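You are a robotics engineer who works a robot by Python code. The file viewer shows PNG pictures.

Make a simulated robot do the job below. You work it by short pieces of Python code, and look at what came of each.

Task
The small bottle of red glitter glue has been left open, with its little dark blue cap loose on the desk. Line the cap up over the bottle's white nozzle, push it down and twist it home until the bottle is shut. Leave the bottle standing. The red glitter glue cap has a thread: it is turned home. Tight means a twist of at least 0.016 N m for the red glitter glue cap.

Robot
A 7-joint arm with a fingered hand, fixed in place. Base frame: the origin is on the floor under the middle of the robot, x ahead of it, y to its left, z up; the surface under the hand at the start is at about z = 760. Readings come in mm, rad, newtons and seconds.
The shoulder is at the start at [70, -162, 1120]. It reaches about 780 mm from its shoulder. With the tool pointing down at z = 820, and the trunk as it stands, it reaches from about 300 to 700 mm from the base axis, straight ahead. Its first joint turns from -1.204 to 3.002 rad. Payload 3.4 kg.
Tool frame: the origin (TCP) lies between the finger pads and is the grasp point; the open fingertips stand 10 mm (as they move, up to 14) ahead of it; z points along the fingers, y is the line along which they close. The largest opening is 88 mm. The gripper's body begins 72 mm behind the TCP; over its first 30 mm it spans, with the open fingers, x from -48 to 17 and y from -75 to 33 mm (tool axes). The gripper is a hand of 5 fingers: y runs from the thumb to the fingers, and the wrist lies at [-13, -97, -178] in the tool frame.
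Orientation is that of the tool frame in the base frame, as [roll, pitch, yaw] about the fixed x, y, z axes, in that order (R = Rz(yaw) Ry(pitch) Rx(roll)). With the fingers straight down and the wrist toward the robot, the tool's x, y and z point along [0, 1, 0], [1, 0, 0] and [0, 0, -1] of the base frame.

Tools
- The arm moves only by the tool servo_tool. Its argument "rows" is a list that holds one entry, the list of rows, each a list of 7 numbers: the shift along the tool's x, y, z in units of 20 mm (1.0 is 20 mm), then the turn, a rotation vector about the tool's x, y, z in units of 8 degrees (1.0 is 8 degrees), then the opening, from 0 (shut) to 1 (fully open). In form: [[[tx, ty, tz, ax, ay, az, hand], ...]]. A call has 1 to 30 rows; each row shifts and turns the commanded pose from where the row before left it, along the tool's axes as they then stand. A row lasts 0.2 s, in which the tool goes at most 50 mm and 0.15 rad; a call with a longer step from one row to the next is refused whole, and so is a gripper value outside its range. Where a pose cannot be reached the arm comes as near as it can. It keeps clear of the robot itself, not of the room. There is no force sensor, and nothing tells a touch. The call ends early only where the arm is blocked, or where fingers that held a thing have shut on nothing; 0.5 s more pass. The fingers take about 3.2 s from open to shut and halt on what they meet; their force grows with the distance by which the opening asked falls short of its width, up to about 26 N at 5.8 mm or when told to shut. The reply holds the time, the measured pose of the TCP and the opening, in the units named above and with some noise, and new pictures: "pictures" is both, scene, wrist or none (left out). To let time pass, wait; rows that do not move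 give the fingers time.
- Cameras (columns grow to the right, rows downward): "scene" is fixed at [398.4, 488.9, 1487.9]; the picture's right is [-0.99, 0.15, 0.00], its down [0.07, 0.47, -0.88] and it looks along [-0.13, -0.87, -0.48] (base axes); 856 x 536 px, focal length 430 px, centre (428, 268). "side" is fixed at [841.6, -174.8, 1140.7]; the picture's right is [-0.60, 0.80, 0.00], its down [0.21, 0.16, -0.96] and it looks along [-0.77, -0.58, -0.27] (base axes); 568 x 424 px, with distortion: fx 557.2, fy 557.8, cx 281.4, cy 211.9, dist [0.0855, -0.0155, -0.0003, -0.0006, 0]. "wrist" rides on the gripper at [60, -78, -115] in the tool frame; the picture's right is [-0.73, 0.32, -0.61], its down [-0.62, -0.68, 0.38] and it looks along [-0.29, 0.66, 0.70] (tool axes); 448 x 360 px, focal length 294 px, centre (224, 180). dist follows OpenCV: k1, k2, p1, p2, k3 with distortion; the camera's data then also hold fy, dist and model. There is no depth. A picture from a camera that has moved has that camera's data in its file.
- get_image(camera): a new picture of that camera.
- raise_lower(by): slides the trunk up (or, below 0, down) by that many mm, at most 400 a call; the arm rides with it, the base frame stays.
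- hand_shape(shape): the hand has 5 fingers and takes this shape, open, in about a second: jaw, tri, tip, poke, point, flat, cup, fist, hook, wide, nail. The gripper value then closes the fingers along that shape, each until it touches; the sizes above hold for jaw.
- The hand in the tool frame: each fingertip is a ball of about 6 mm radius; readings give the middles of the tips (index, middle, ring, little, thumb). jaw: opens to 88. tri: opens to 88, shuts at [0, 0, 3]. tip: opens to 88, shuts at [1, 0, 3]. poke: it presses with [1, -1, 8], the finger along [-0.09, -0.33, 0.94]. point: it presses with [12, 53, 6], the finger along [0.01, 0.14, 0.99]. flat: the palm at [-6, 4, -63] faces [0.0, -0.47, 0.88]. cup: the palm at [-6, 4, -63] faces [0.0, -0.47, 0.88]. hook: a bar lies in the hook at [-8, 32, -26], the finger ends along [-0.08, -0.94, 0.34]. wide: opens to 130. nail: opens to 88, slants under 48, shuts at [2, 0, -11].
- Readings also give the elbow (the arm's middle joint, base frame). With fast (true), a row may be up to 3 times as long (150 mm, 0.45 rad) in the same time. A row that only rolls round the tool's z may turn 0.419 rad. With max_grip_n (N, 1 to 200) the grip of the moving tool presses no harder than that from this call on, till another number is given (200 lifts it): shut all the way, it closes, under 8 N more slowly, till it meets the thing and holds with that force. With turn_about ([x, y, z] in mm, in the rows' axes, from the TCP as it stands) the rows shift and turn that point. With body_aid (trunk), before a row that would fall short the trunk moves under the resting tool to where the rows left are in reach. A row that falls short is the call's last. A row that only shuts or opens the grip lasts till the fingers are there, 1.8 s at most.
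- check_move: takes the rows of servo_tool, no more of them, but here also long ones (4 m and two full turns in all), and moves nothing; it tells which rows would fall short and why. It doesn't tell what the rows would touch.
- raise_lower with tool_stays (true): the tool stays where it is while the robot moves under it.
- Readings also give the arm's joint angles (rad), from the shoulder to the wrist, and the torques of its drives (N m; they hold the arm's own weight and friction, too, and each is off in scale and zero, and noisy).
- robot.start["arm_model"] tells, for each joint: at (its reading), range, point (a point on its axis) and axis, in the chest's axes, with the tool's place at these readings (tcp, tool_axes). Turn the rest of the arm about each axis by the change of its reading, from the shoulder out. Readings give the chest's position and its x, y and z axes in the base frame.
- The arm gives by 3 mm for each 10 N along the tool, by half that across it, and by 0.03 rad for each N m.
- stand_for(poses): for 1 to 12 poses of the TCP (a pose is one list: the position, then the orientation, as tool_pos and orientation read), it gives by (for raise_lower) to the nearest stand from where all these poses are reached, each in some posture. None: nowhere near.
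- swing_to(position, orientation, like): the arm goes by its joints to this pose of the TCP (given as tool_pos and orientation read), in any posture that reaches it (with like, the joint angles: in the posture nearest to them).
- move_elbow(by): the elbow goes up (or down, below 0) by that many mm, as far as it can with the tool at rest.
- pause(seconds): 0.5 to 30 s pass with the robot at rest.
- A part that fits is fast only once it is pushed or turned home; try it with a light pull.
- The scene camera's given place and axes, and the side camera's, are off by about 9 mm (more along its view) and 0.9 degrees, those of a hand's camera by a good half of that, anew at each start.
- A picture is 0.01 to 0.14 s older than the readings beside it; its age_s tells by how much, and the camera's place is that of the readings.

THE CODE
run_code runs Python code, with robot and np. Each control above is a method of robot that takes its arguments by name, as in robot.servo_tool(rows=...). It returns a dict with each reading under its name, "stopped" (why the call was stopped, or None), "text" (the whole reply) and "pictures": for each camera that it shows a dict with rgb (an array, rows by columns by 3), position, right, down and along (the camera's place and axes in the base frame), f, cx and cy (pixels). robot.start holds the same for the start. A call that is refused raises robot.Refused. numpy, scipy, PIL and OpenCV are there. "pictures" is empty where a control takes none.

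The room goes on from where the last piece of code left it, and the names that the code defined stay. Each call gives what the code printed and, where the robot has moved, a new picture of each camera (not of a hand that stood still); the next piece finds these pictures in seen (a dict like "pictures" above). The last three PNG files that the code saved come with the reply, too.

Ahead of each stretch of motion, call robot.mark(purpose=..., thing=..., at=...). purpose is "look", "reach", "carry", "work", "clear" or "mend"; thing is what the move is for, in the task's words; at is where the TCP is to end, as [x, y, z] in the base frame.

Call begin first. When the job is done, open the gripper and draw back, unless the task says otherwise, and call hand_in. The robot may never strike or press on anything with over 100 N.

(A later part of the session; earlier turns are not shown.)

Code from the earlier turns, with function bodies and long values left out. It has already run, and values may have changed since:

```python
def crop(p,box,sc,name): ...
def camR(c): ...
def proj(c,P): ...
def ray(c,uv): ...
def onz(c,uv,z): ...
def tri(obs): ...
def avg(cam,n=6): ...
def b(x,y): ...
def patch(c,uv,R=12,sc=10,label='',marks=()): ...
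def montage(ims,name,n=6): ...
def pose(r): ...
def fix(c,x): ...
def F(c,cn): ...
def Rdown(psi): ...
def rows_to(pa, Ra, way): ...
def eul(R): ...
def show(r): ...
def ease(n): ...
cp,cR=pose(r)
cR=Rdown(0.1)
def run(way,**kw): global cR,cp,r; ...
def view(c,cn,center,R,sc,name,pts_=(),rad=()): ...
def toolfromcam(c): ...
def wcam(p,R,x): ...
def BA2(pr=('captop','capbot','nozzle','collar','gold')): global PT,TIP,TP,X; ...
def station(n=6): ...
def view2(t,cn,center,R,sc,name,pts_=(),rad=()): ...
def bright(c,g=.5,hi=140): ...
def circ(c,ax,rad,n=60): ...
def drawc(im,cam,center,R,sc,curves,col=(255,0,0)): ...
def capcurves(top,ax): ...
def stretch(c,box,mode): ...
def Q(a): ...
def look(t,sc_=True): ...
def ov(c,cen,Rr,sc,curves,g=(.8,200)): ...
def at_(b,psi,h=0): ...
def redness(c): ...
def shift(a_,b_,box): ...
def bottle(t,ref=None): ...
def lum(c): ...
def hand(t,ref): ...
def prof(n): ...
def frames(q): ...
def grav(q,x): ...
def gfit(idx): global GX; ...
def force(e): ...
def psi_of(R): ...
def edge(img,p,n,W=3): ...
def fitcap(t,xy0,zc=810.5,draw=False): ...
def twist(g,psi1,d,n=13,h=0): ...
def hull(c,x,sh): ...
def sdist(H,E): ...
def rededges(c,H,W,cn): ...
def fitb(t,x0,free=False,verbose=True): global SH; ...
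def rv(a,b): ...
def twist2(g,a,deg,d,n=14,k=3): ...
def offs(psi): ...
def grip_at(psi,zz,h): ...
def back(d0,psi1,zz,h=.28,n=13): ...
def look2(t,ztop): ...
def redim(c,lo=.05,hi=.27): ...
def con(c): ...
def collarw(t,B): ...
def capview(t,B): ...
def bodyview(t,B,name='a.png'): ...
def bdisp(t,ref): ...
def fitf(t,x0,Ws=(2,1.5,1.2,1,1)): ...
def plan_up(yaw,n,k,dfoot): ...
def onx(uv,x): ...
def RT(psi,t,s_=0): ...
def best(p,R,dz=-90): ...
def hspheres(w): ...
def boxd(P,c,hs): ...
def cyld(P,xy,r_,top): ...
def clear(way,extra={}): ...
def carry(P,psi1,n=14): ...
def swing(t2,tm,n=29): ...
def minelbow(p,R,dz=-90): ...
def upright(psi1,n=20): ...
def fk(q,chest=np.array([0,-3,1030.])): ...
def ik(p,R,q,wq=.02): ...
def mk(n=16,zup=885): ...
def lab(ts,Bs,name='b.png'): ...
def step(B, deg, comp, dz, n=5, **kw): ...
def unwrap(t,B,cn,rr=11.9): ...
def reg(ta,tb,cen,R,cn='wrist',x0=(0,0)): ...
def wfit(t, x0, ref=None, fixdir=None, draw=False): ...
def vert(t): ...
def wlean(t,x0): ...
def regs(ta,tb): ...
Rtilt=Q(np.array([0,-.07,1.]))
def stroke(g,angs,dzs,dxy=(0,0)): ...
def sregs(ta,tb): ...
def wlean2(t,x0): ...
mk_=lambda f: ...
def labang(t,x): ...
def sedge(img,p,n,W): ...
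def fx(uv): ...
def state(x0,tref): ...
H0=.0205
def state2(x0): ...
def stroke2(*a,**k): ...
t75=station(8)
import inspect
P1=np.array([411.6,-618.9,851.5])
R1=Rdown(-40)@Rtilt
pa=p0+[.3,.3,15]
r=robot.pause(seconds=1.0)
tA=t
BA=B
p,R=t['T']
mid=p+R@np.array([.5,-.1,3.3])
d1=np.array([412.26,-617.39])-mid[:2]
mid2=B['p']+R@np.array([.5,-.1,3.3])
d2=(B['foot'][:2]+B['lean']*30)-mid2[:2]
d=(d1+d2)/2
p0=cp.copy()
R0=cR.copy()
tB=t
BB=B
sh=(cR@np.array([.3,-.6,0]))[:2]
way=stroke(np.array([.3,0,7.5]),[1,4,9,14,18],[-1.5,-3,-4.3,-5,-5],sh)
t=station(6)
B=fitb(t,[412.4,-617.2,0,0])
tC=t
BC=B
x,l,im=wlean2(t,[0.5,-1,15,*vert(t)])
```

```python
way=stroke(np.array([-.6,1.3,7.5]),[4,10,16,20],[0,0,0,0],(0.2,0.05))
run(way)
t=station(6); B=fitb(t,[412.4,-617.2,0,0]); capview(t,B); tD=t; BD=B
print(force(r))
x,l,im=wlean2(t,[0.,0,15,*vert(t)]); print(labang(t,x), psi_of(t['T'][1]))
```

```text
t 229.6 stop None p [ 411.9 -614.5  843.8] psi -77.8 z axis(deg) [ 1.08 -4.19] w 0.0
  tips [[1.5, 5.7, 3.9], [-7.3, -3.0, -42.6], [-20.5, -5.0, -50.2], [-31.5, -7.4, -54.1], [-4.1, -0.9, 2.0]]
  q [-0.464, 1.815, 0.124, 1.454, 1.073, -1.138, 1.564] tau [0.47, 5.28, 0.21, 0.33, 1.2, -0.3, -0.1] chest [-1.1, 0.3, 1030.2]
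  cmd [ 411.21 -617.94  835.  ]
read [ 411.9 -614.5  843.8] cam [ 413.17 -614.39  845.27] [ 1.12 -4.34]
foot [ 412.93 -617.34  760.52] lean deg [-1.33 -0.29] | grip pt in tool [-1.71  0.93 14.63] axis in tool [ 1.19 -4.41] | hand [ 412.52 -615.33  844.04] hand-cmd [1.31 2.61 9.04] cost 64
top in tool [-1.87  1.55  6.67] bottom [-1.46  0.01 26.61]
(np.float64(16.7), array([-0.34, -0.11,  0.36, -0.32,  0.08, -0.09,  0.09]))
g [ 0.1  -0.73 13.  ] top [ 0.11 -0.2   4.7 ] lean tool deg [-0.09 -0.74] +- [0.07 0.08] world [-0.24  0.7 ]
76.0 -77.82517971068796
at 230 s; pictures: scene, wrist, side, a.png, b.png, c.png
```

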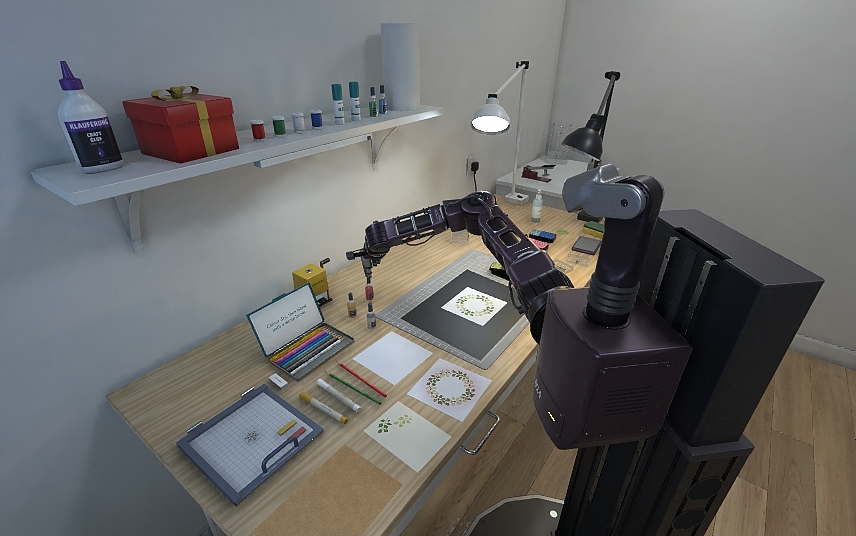

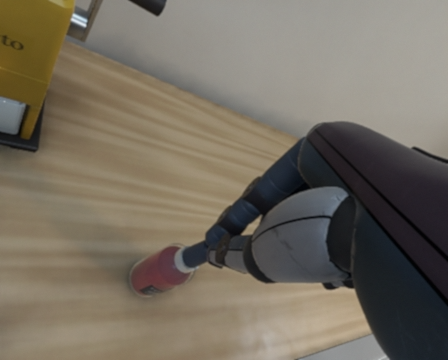

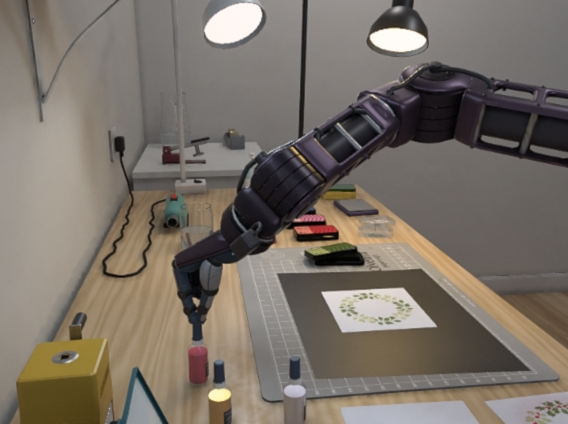

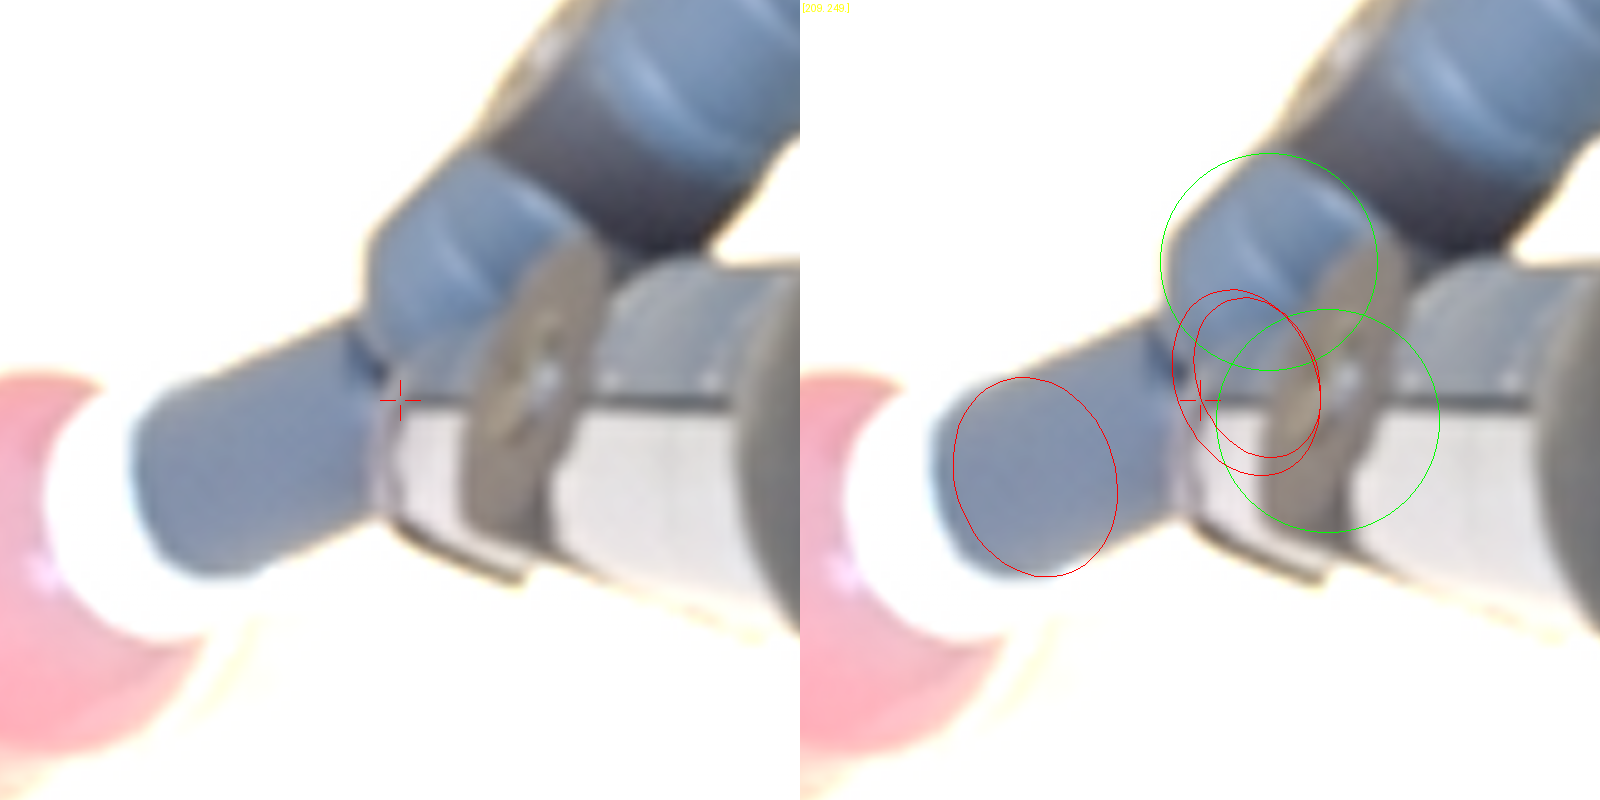

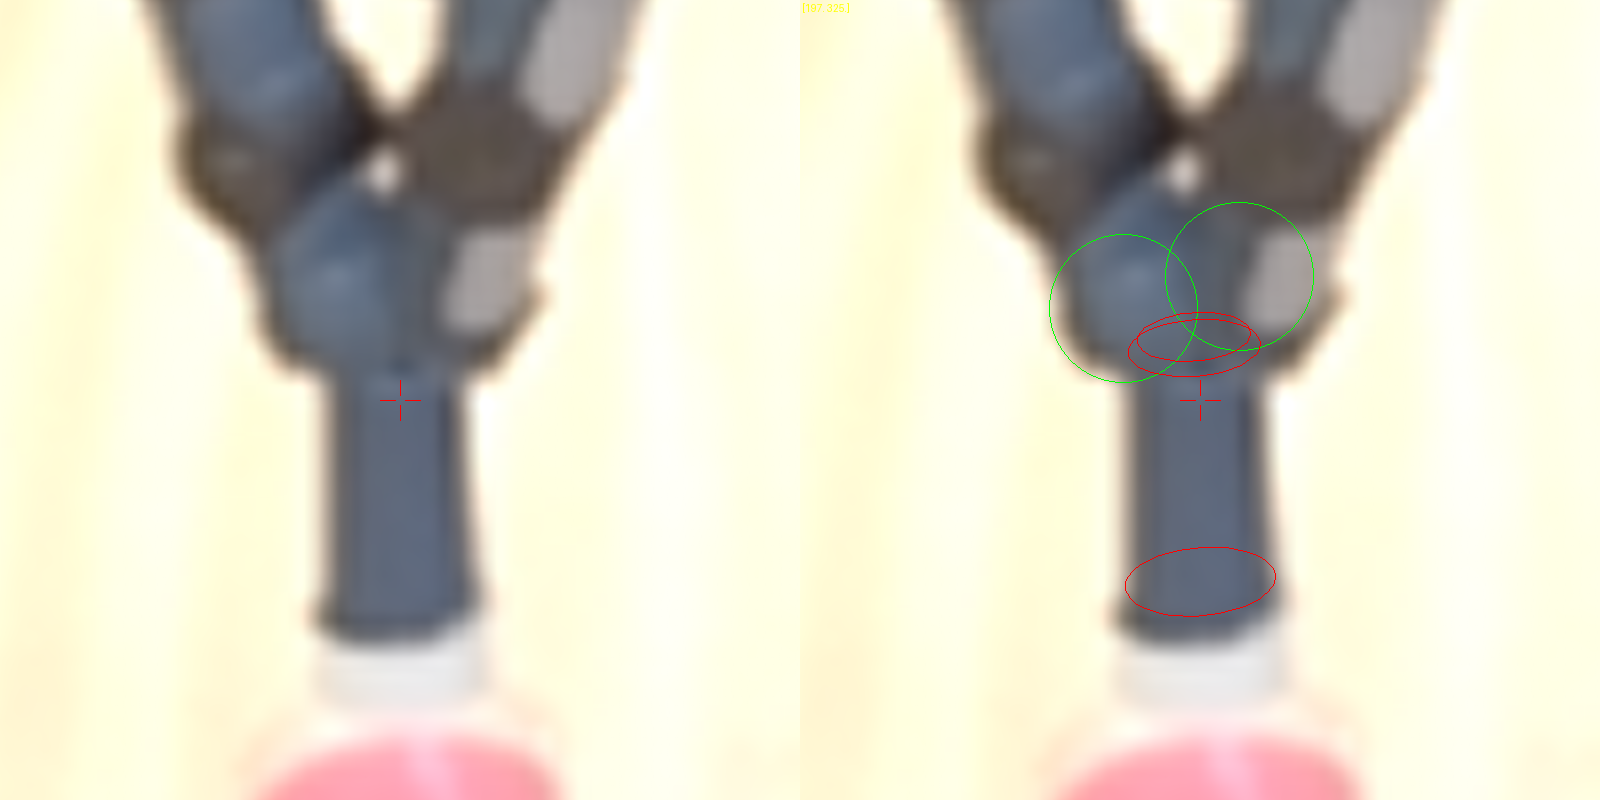

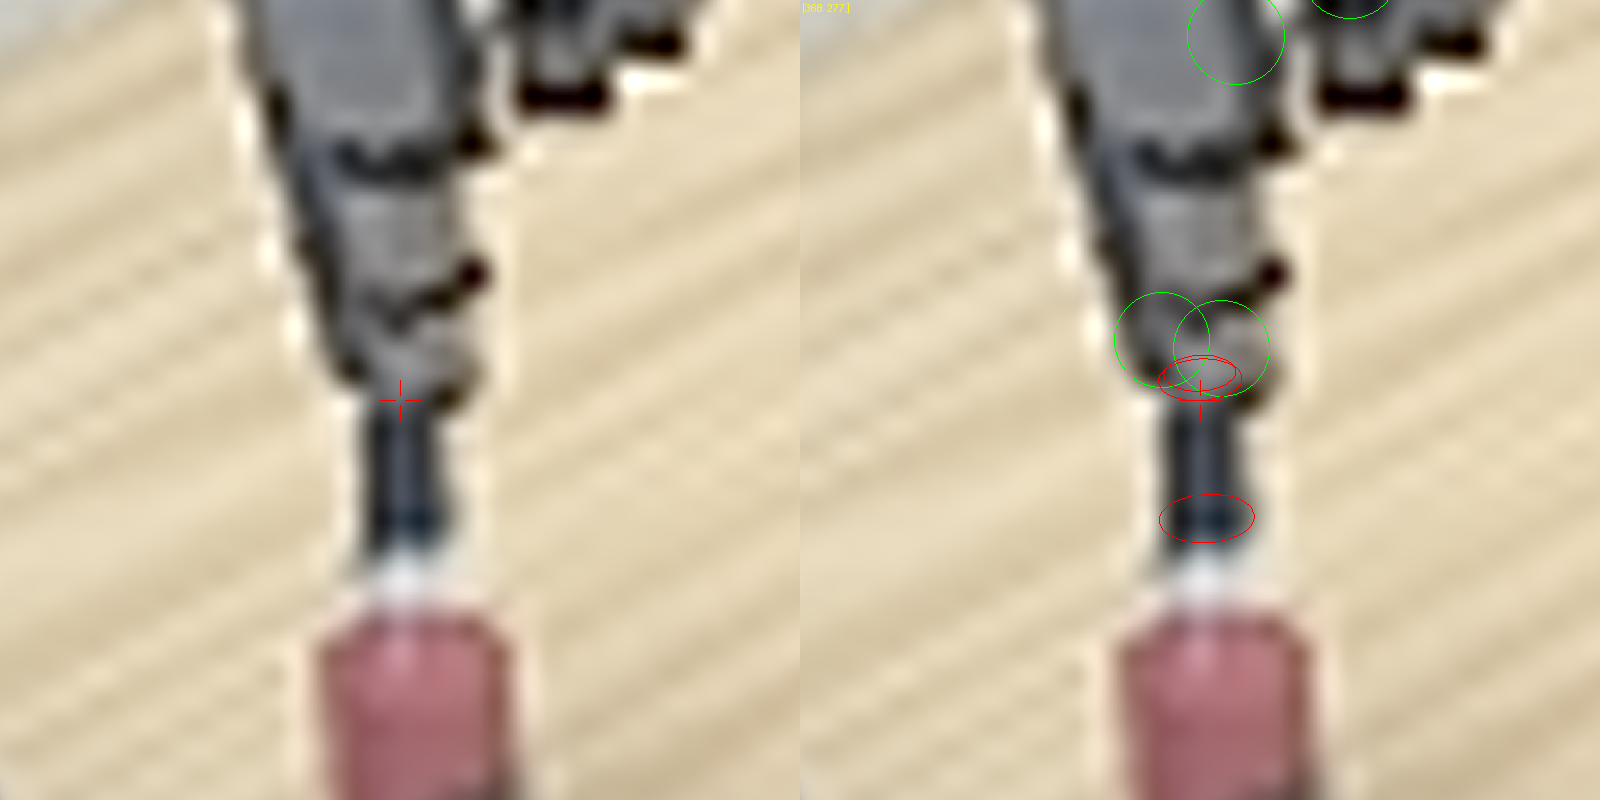

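```python
way=stroke(np.array([-1.,1.5,7.2]),[4,10,16,22,26],[-.3,-.6,-1,-1,-1],(0.2,0.0))
print(robot.check_move(rows=rows_to(cp,cR,way))['text']); print(clear(way))
print(robot.start['arm_model'].keys() if hasattr(robot.start['arm_model'],'keys') else '')
run(way)
t=station(6); B=fitb(t,[412.4,-617.2,0,0]); capview(t,B); tE=t; BE=B
print(force(r))
x,l,im=wlean2(t,[0.,0,14,*vert(t)]); print(labang(t,x), psi_of(t['T'][1]))
```

```text
every row is in reach
fingertips at the last pose, as now bent (base frame): [[412.0, -622.0, 830.0], [407.0, -609.0, 876.0], [394.0, -603.0, 883.0], [385.0, -598.0, 887.0], [409.0, -615.0, 832.0]]
{'gold': 47, 'silver': 84, 'sharp': 89, 'crank': 89, 'lid': 62, 'wall': 158, 'desk': 73, 'ink': 352}
dict_keys(['at', 'range', 'point', 'axis', 'slides', 'tcp', 'tool_axes'])
t 231.1 stop None p [ 412.5 -615.6  844.7] psi -104.0 z axis(deg) [-0.66 -4.53] w 0.0
  tips [[1.5, 5.7, 3.9], [-6.9, -2.5, -42.5], [-20.5, -5.0, -50.2], [-31.5, -7.4, -54.1], [-4.6, -0.9, 2.0]]
  q [-0.801, 2.061, 0.204, 1.248, 1.381, -1.246, 1.915] tau [1.07, 2.45, 0.21, 1.3, 1.66, 0.21, -0.12] chest [-1.3, 0.8, 1030.1]
  cmd [ 412.3  -618.41  834.  ]
read [ 412.5 -615.6  844.7] cam [ 413.94 -614.6   843.17] [-0.93 -4.53]
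foot [ 413.24 -617.11  760.66] lean deg [-2.2  -0.14] | grip pt in tool [-2.19  0.91 14.24] axis in tool [ 1.78 -5.26] | hand [ 413.13 -615.8   843.8 ] hand-cmd [0.83 2.6  9.8 ] cost 74
top in tool [-2.44  1.64  6.33] bottom [-1.82 -0.2  26.24]
(np.float64(20.9), array([-0.49,  0.14,  0.06, -0.31,  0.06, -0.15,  0.11]))
g [-0.86 -0.57 14.12] top [-0.94  0.04  5.82] lean tool deg [-0.88 -0.37] +- [0.07 0.07] world [-0.76  0.56]
101.6 -103.9471996527905
at 231 s; pictures: scene, wrist, side, a.png, b.png, c.png
```

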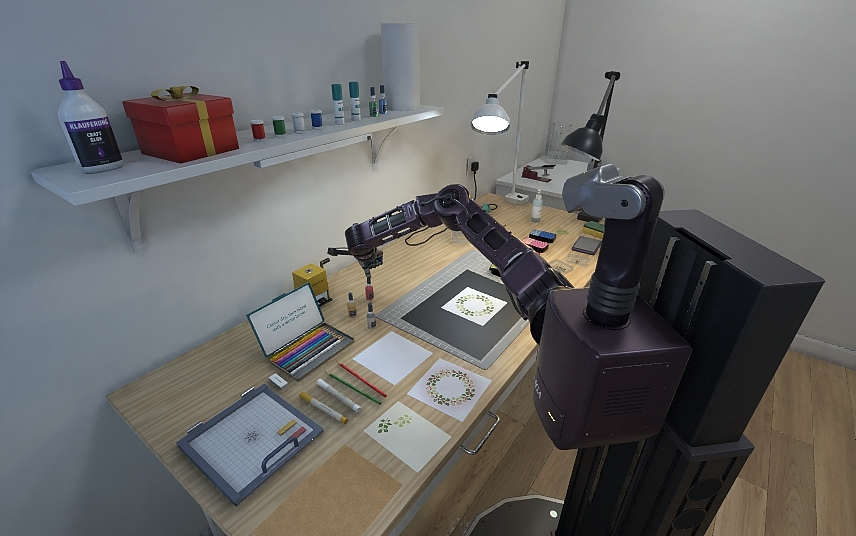

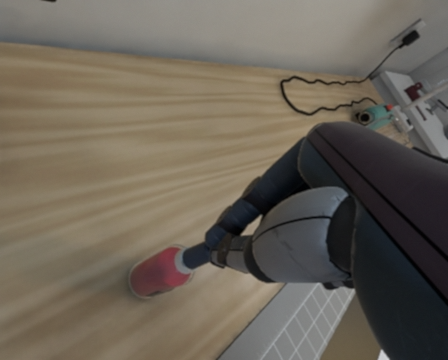

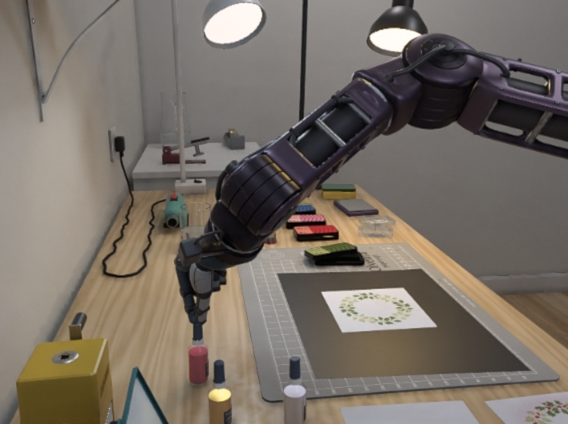

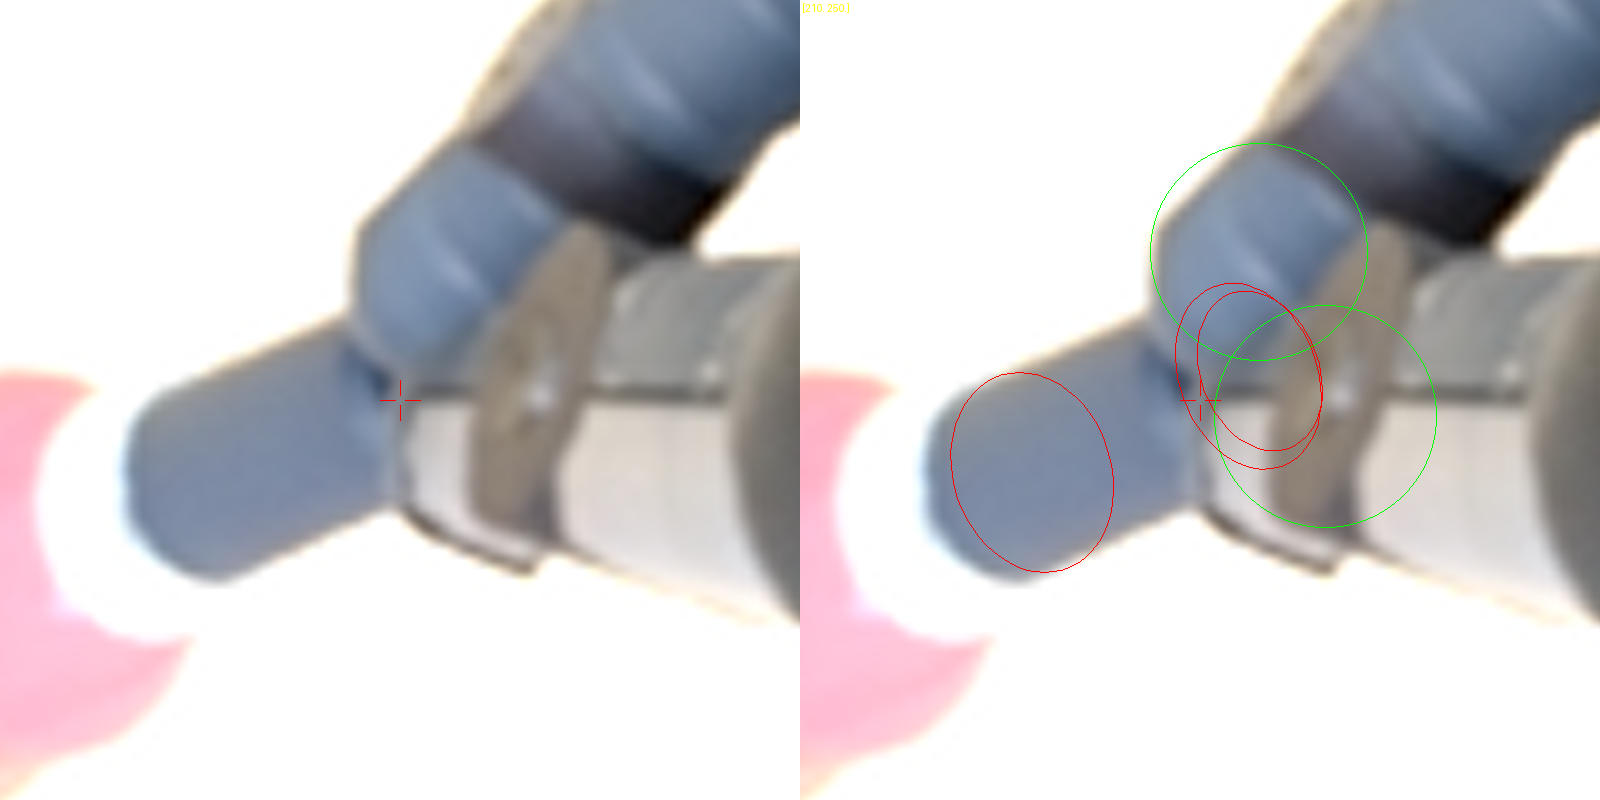

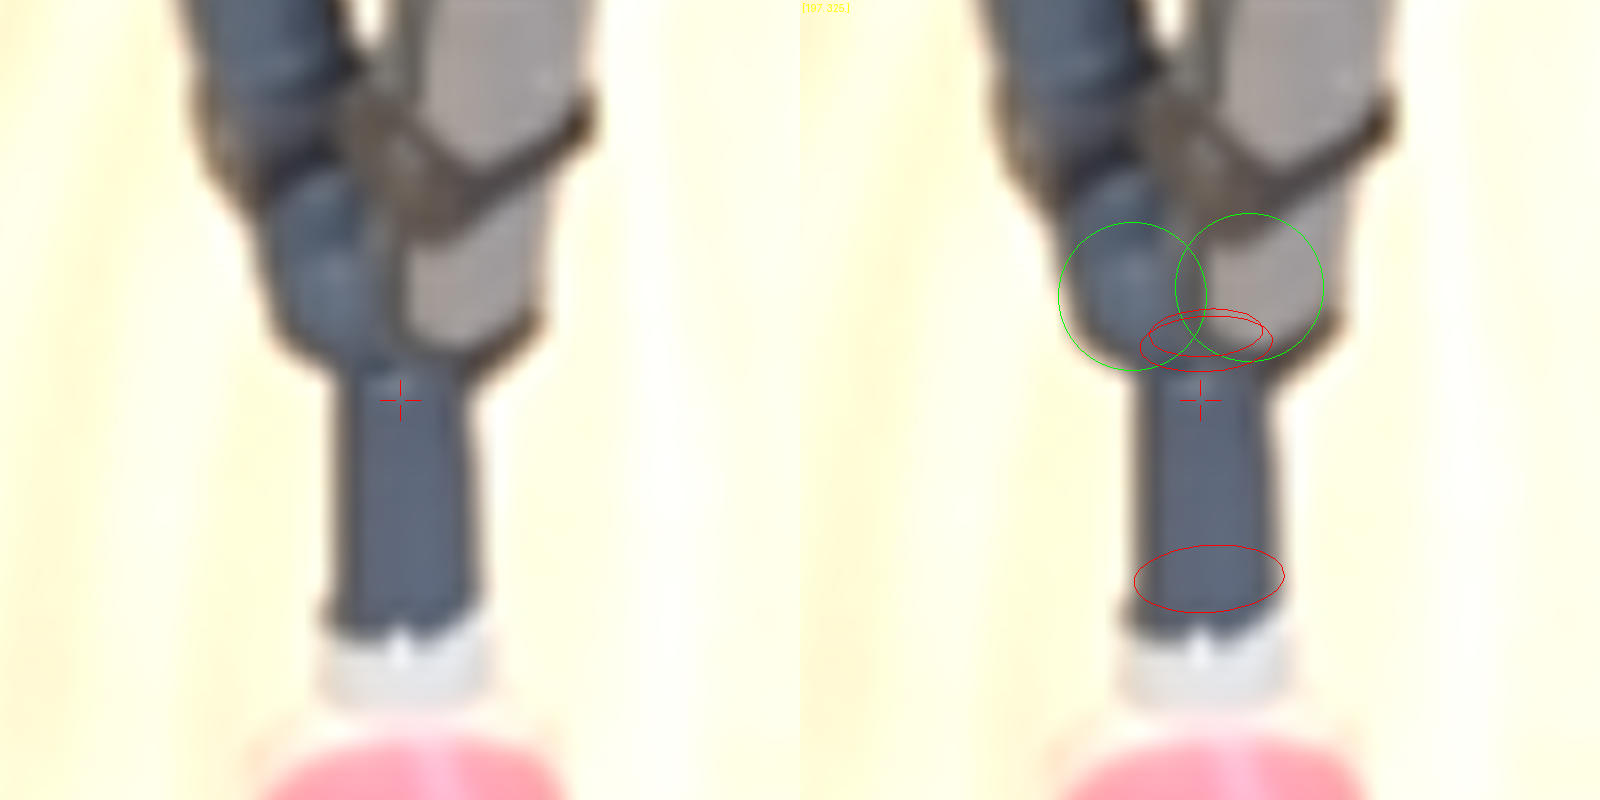

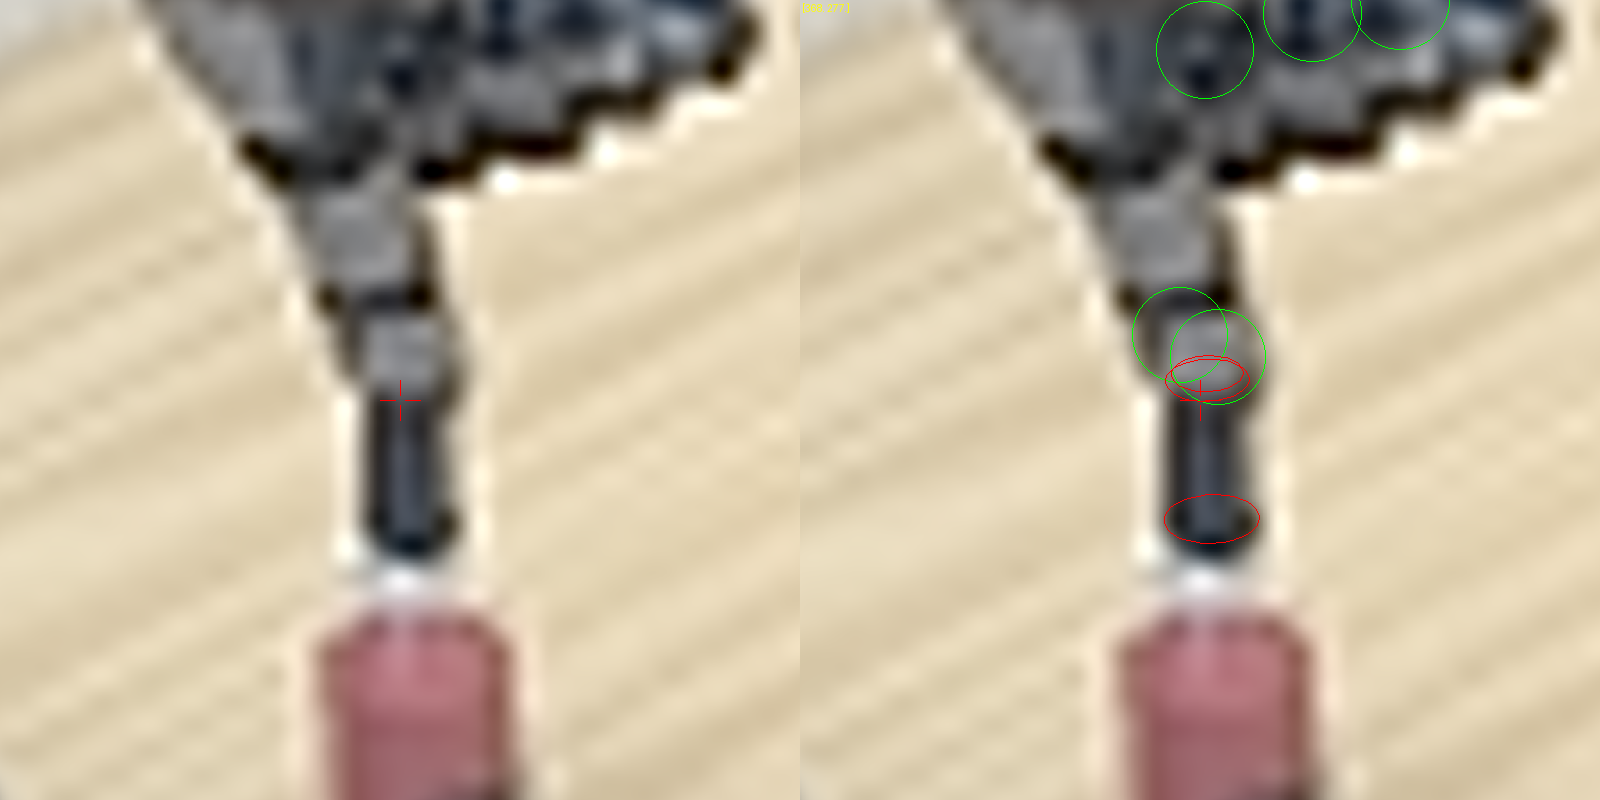

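```python
p0=cp.copy(); R0=cR.copy(); d=np.array([-1.5,-.8])
zs=[835.5,838,840.5,842.5,844,845.3,846.5,848.5,852,855]
way=[(np.r_[p0[:2]+d*min(1,(z-834)/12),z],R0,0) for z in zs]
robot.mark(purpose='clear',thing='red glitter glue cap',at=[float(v) for v in way[-1][0]])
run(way)
t=station(8); B=fitb(t,[412.4,-617.2,0,0]); im=fitcap(t,[412.4,-617.2]); capview(t,B); tF=t; BF=B
print(force(r))
```

```text
t 233.5 stop None p [ 411.6 -616.8  855.4] psi -104.2 z axis(deg) [-1.2  -4.04] w 0.0
  tips [[2.1, 1.6, 2.8], [-6.8, -3.1, -40.3], [-20.4, -5.1, -47.3], [-30.0, -7.0, -52.7], [-1.9, -6.3, 3.5]]
  q [-0.731, 2.107, 0.101, 1.264, 1.45, -1.227, 1.904] tau [8.58, 10.05, 3.17, -2.52, -0.49, -0.14, -0.04] chest [-0.1, -3.3, 1030.0]
  cmd [ 410.8  -619.21  855.  ]
read [ 411.6 -616.8  855.4] cam [ 411.52 -614.97  855.6 ] [-1.24 -4.05]
foot [ 412.9  -617.37  760.56] lean deg [-1.47 -0.49] | grip pt in tool [-0.23  0.   25.28] axis in tool [ 1.5  -5.06] | hand [ 411.89 -616.23  854.77] hand-cmd [ 1.09  2.97 -0.23] cost 89
fit [ 411.9  -616.99  817.29  838.21    6.9     5.92    4.3 ] rms 0.12 tool [ 0.66 -0.29 17.32]
top in tool [-0.44  0.71 17.34] bottom [ 0.08 -1.06 37.25]
(np.float64(-0.4), array([-0.29,  0.53,  0.02,  0.1 ,  0.03,  0.08,  0.01]))
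at 236 s; pictures: scene, wrist, side, a.png, b.png, c.png
```

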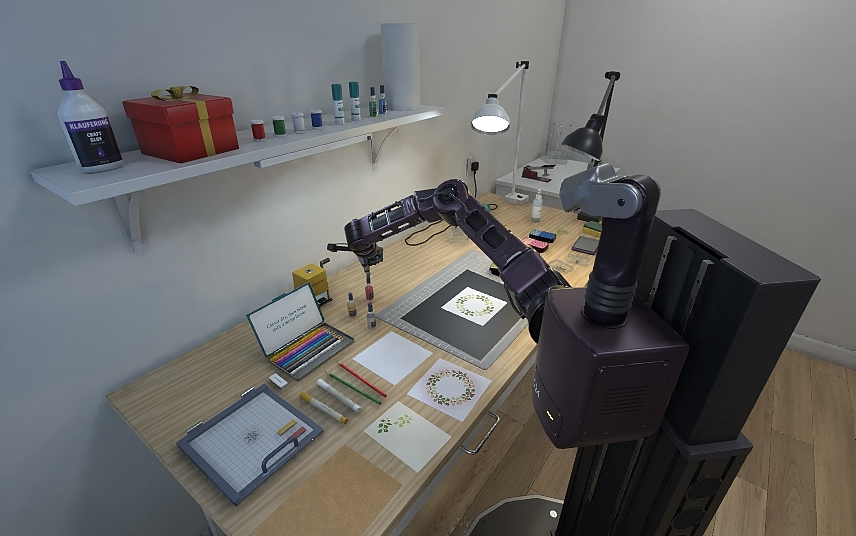

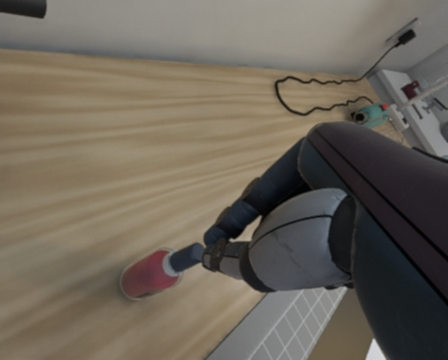

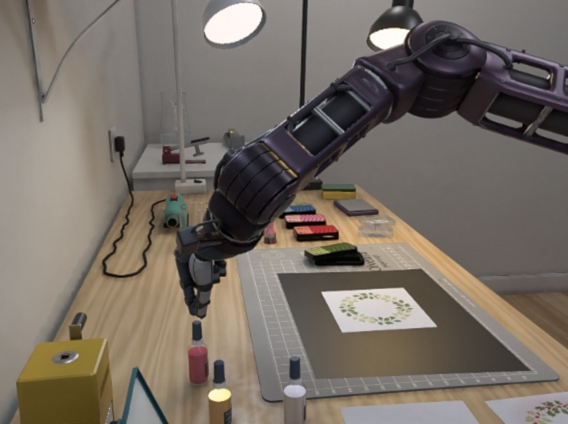

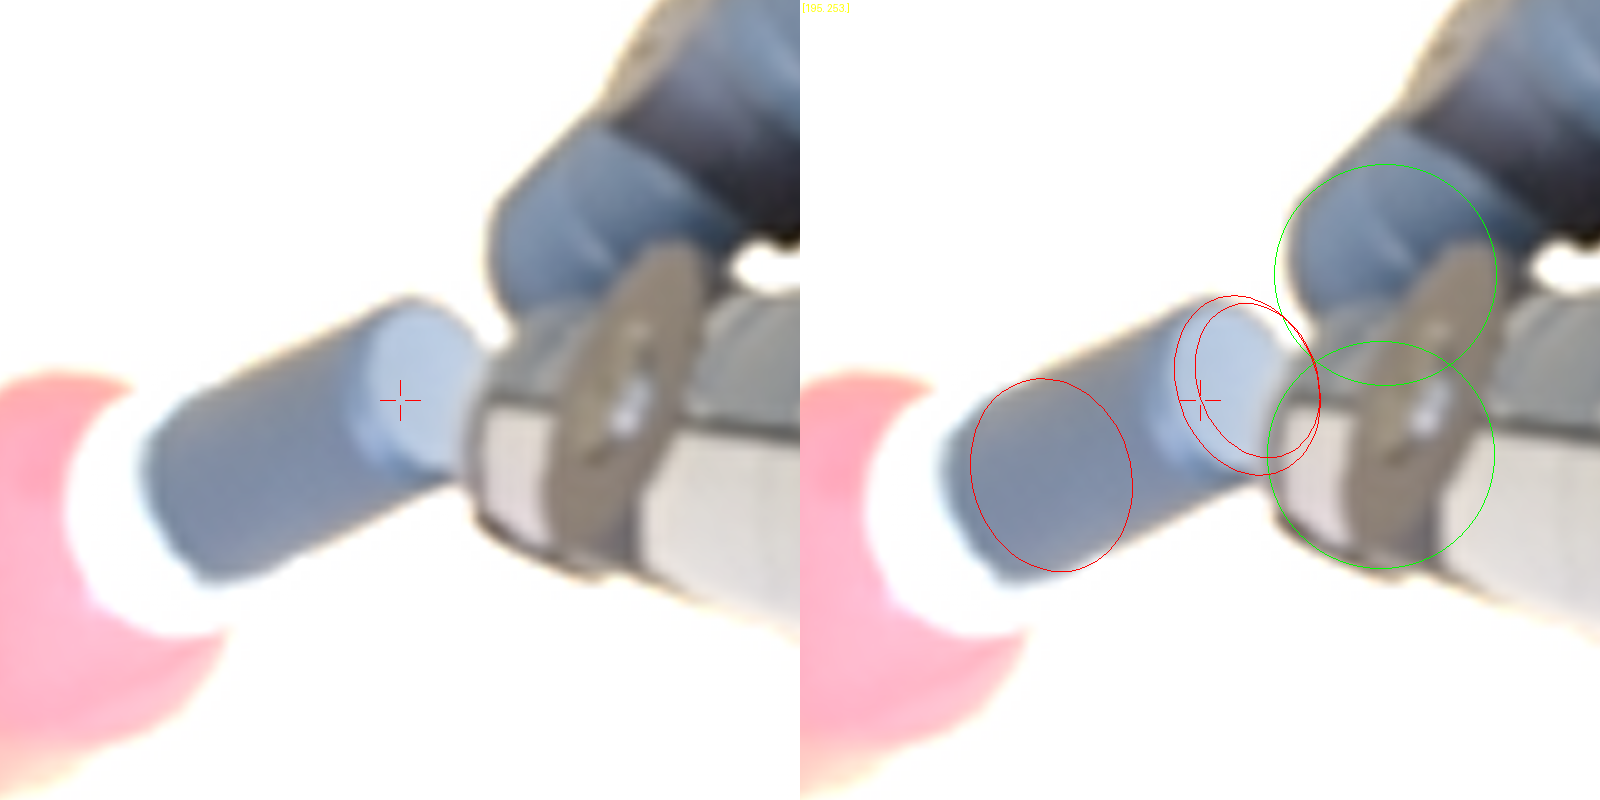

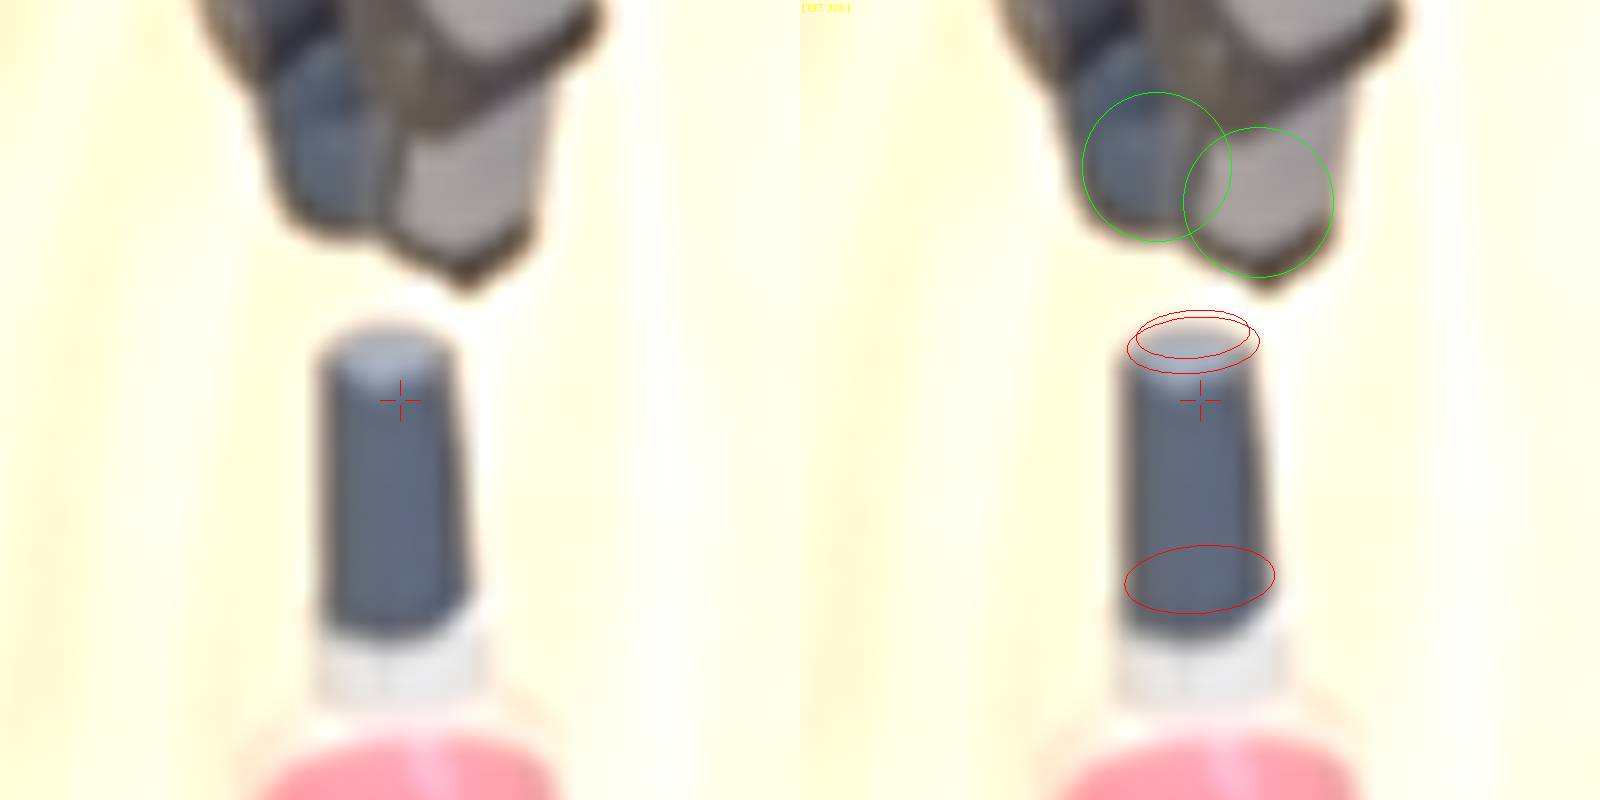

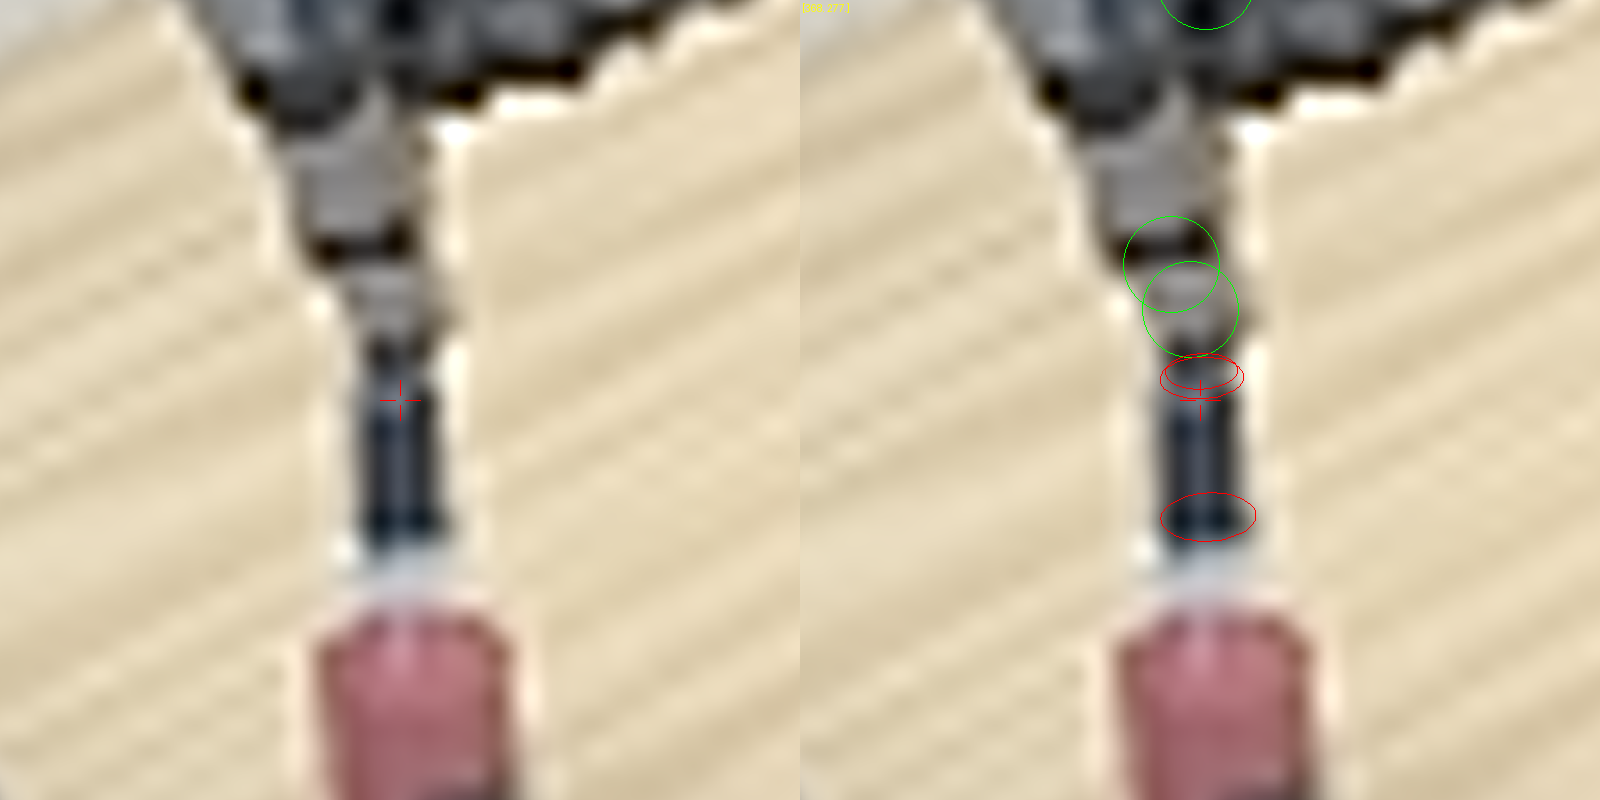

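```python
TS=[tA,tB,tC,tD,tE,tF]; NM='ABCDEF'
ims=[patch(bright(q['C']['side'],.8,220),(197,329),R=14,sc=16,label=n) for q,n in zip(TS,NM)]
montage(ims,'a.png',3)
ims=[]
for q,n,Bq in zip(TS,NM,[BA,BB,BC,BD,BE,BF]):
    c=q['C']['wrist']; cen=np.round(proj(c,[412.3,-617.2,822])[0])
    ims.append(patch(bright(c,.8,170),cen,R=22,sc=11,label=n+' %.0f'%psi_of(q['T'][1])))
montage(ims,'b.png',3)
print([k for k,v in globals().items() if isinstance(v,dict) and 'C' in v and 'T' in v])
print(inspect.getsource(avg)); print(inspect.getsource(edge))
```

```text
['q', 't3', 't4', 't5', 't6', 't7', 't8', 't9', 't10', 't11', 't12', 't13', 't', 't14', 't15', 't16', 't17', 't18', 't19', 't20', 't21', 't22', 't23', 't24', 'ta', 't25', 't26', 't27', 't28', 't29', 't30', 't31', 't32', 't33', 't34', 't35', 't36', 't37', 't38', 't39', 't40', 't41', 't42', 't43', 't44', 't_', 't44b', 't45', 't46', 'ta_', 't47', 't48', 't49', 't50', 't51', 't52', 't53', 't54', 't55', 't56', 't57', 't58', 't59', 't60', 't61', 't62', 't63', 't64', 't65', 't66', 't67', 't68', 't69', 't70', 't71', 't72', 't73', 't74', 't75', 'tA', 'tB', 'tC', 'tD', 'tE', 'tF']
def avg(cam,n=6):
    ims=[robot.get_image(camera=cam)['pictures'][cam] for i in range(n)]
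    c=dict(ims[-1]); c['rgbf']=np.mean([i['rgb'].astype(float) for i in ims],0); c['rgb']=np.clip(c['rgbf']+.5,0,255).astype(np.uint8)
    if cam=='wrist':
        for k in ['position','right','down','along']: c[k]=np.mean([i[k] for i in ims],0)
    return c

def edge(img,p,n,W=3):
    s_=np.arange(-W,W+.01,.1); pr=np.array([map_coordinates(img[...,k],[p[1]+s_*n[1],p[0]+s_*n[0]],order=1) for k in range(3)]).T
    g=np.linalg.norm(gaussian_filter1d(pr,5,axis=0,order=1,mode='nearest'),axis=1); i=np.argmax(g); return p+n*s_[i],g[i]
at 236 s; pictures: a.png, b.png
```

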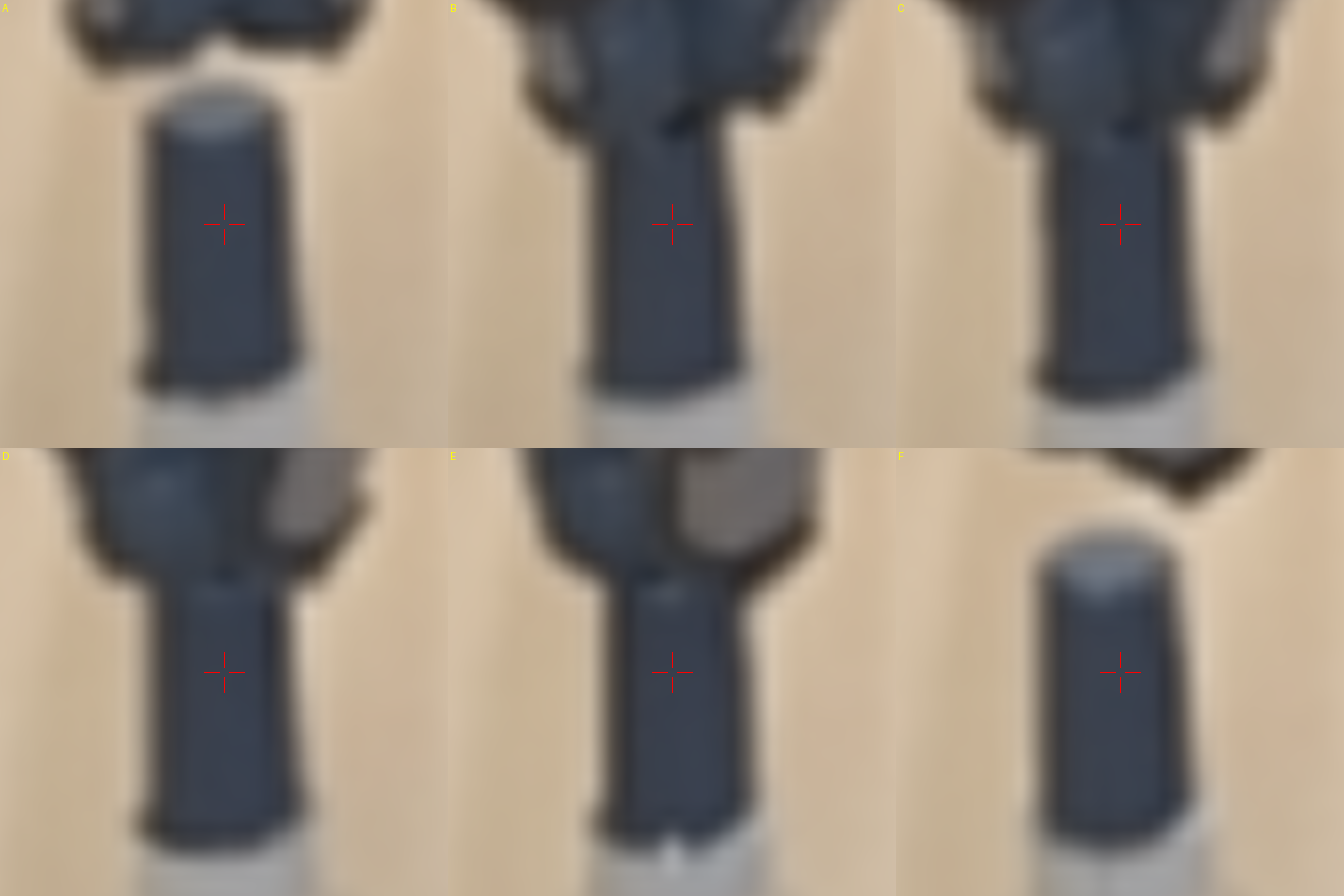

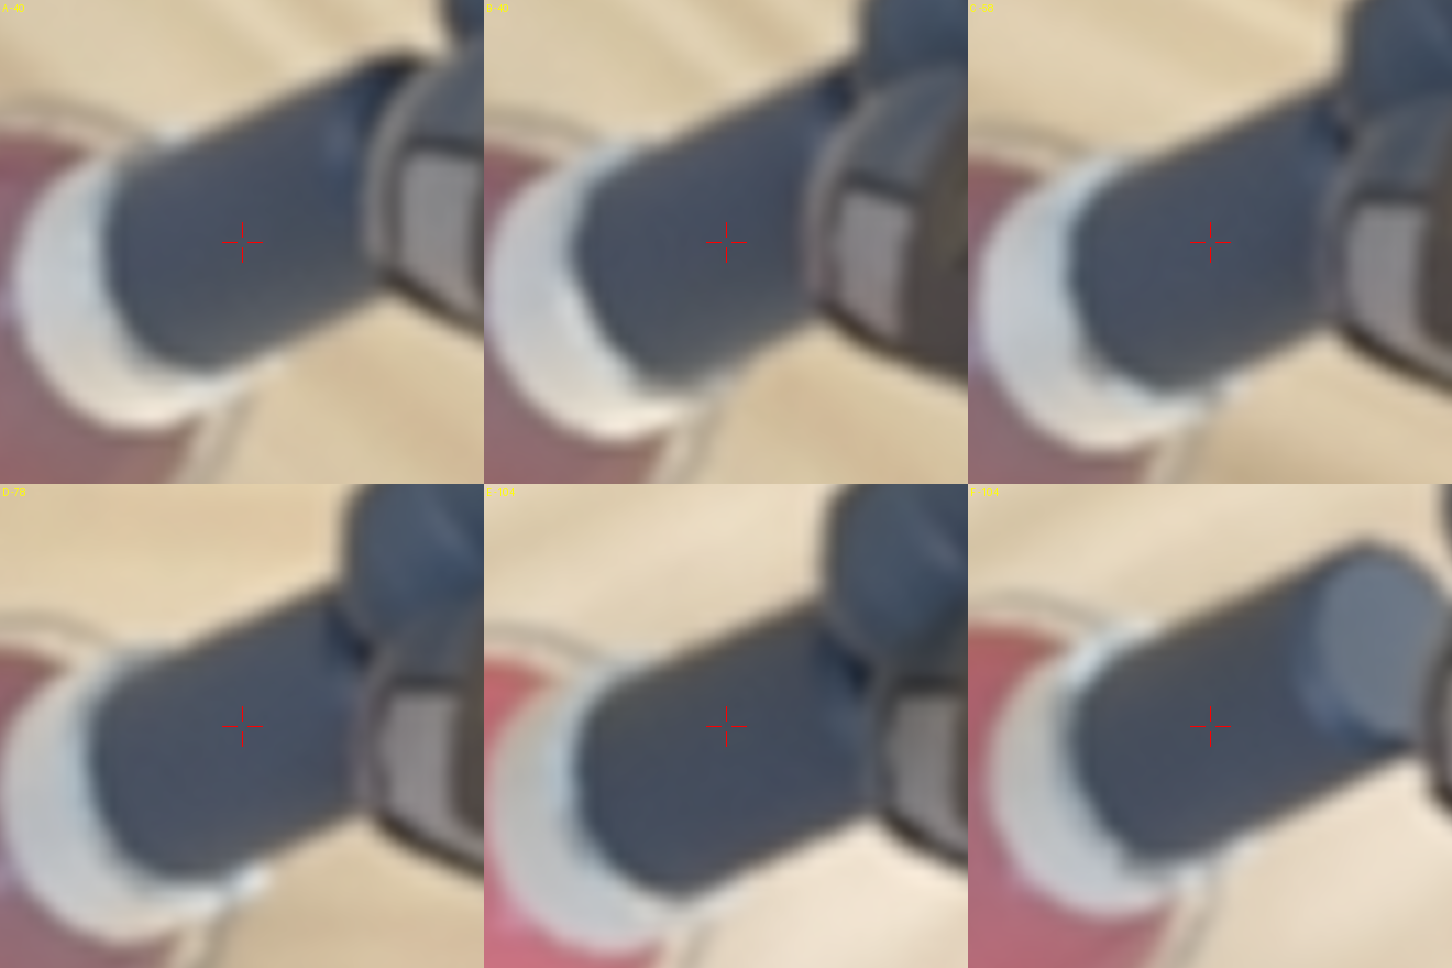

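```python
def prof_top(q):
    im=q['C']['side']['rgbf'][...,0]; col=im[:,195:198].mean(1)
    return col[316:344].round(0)
print(prof_top(tA)); print(prof_top(tF))
def half(q,a,b,cols=(195,198)):
    im=q['C']['side']['rgbf']; f=(im[...,0]-im[...,2])[:,cols[0]:cols[1]].mean(1) if a<330 else im[...,1][:,cols[0]:cols[1]].mean(1)
    v=f[a:b+1]; u=(v-v[-1])/(v[0]-v[-1]); return a+np.trapezoid(u) if hasattr(np,'trapezoid') else a+np.trapz(u)
for n,q in [('75',t75),('A',tA),('F',tF)]: print(n,round(half(q,319,322),2),round(half(q,337,342),2))
```

```text
[ 33.  50. 103. 142. 126.  86.  76.  67.  43.  35.  35.  35.  35.  36.
  35.  35.  35.  35.  35.  35.  35.  35.  34.  40.  75. 113. 126. 127.]
[114. 154. 170. 165. 129.  89.  80.  73.  54.  38.  35.  35.  36.  36.
  35.  35.  36.  36.  36.  36.  36.  35.  35.  37.  66. 108. 121. 122.]
75 320.4 340.04
A 320.68 340.23
F 320.42 340.37
at 236 s; pictures: none, as the robot has not moved
```

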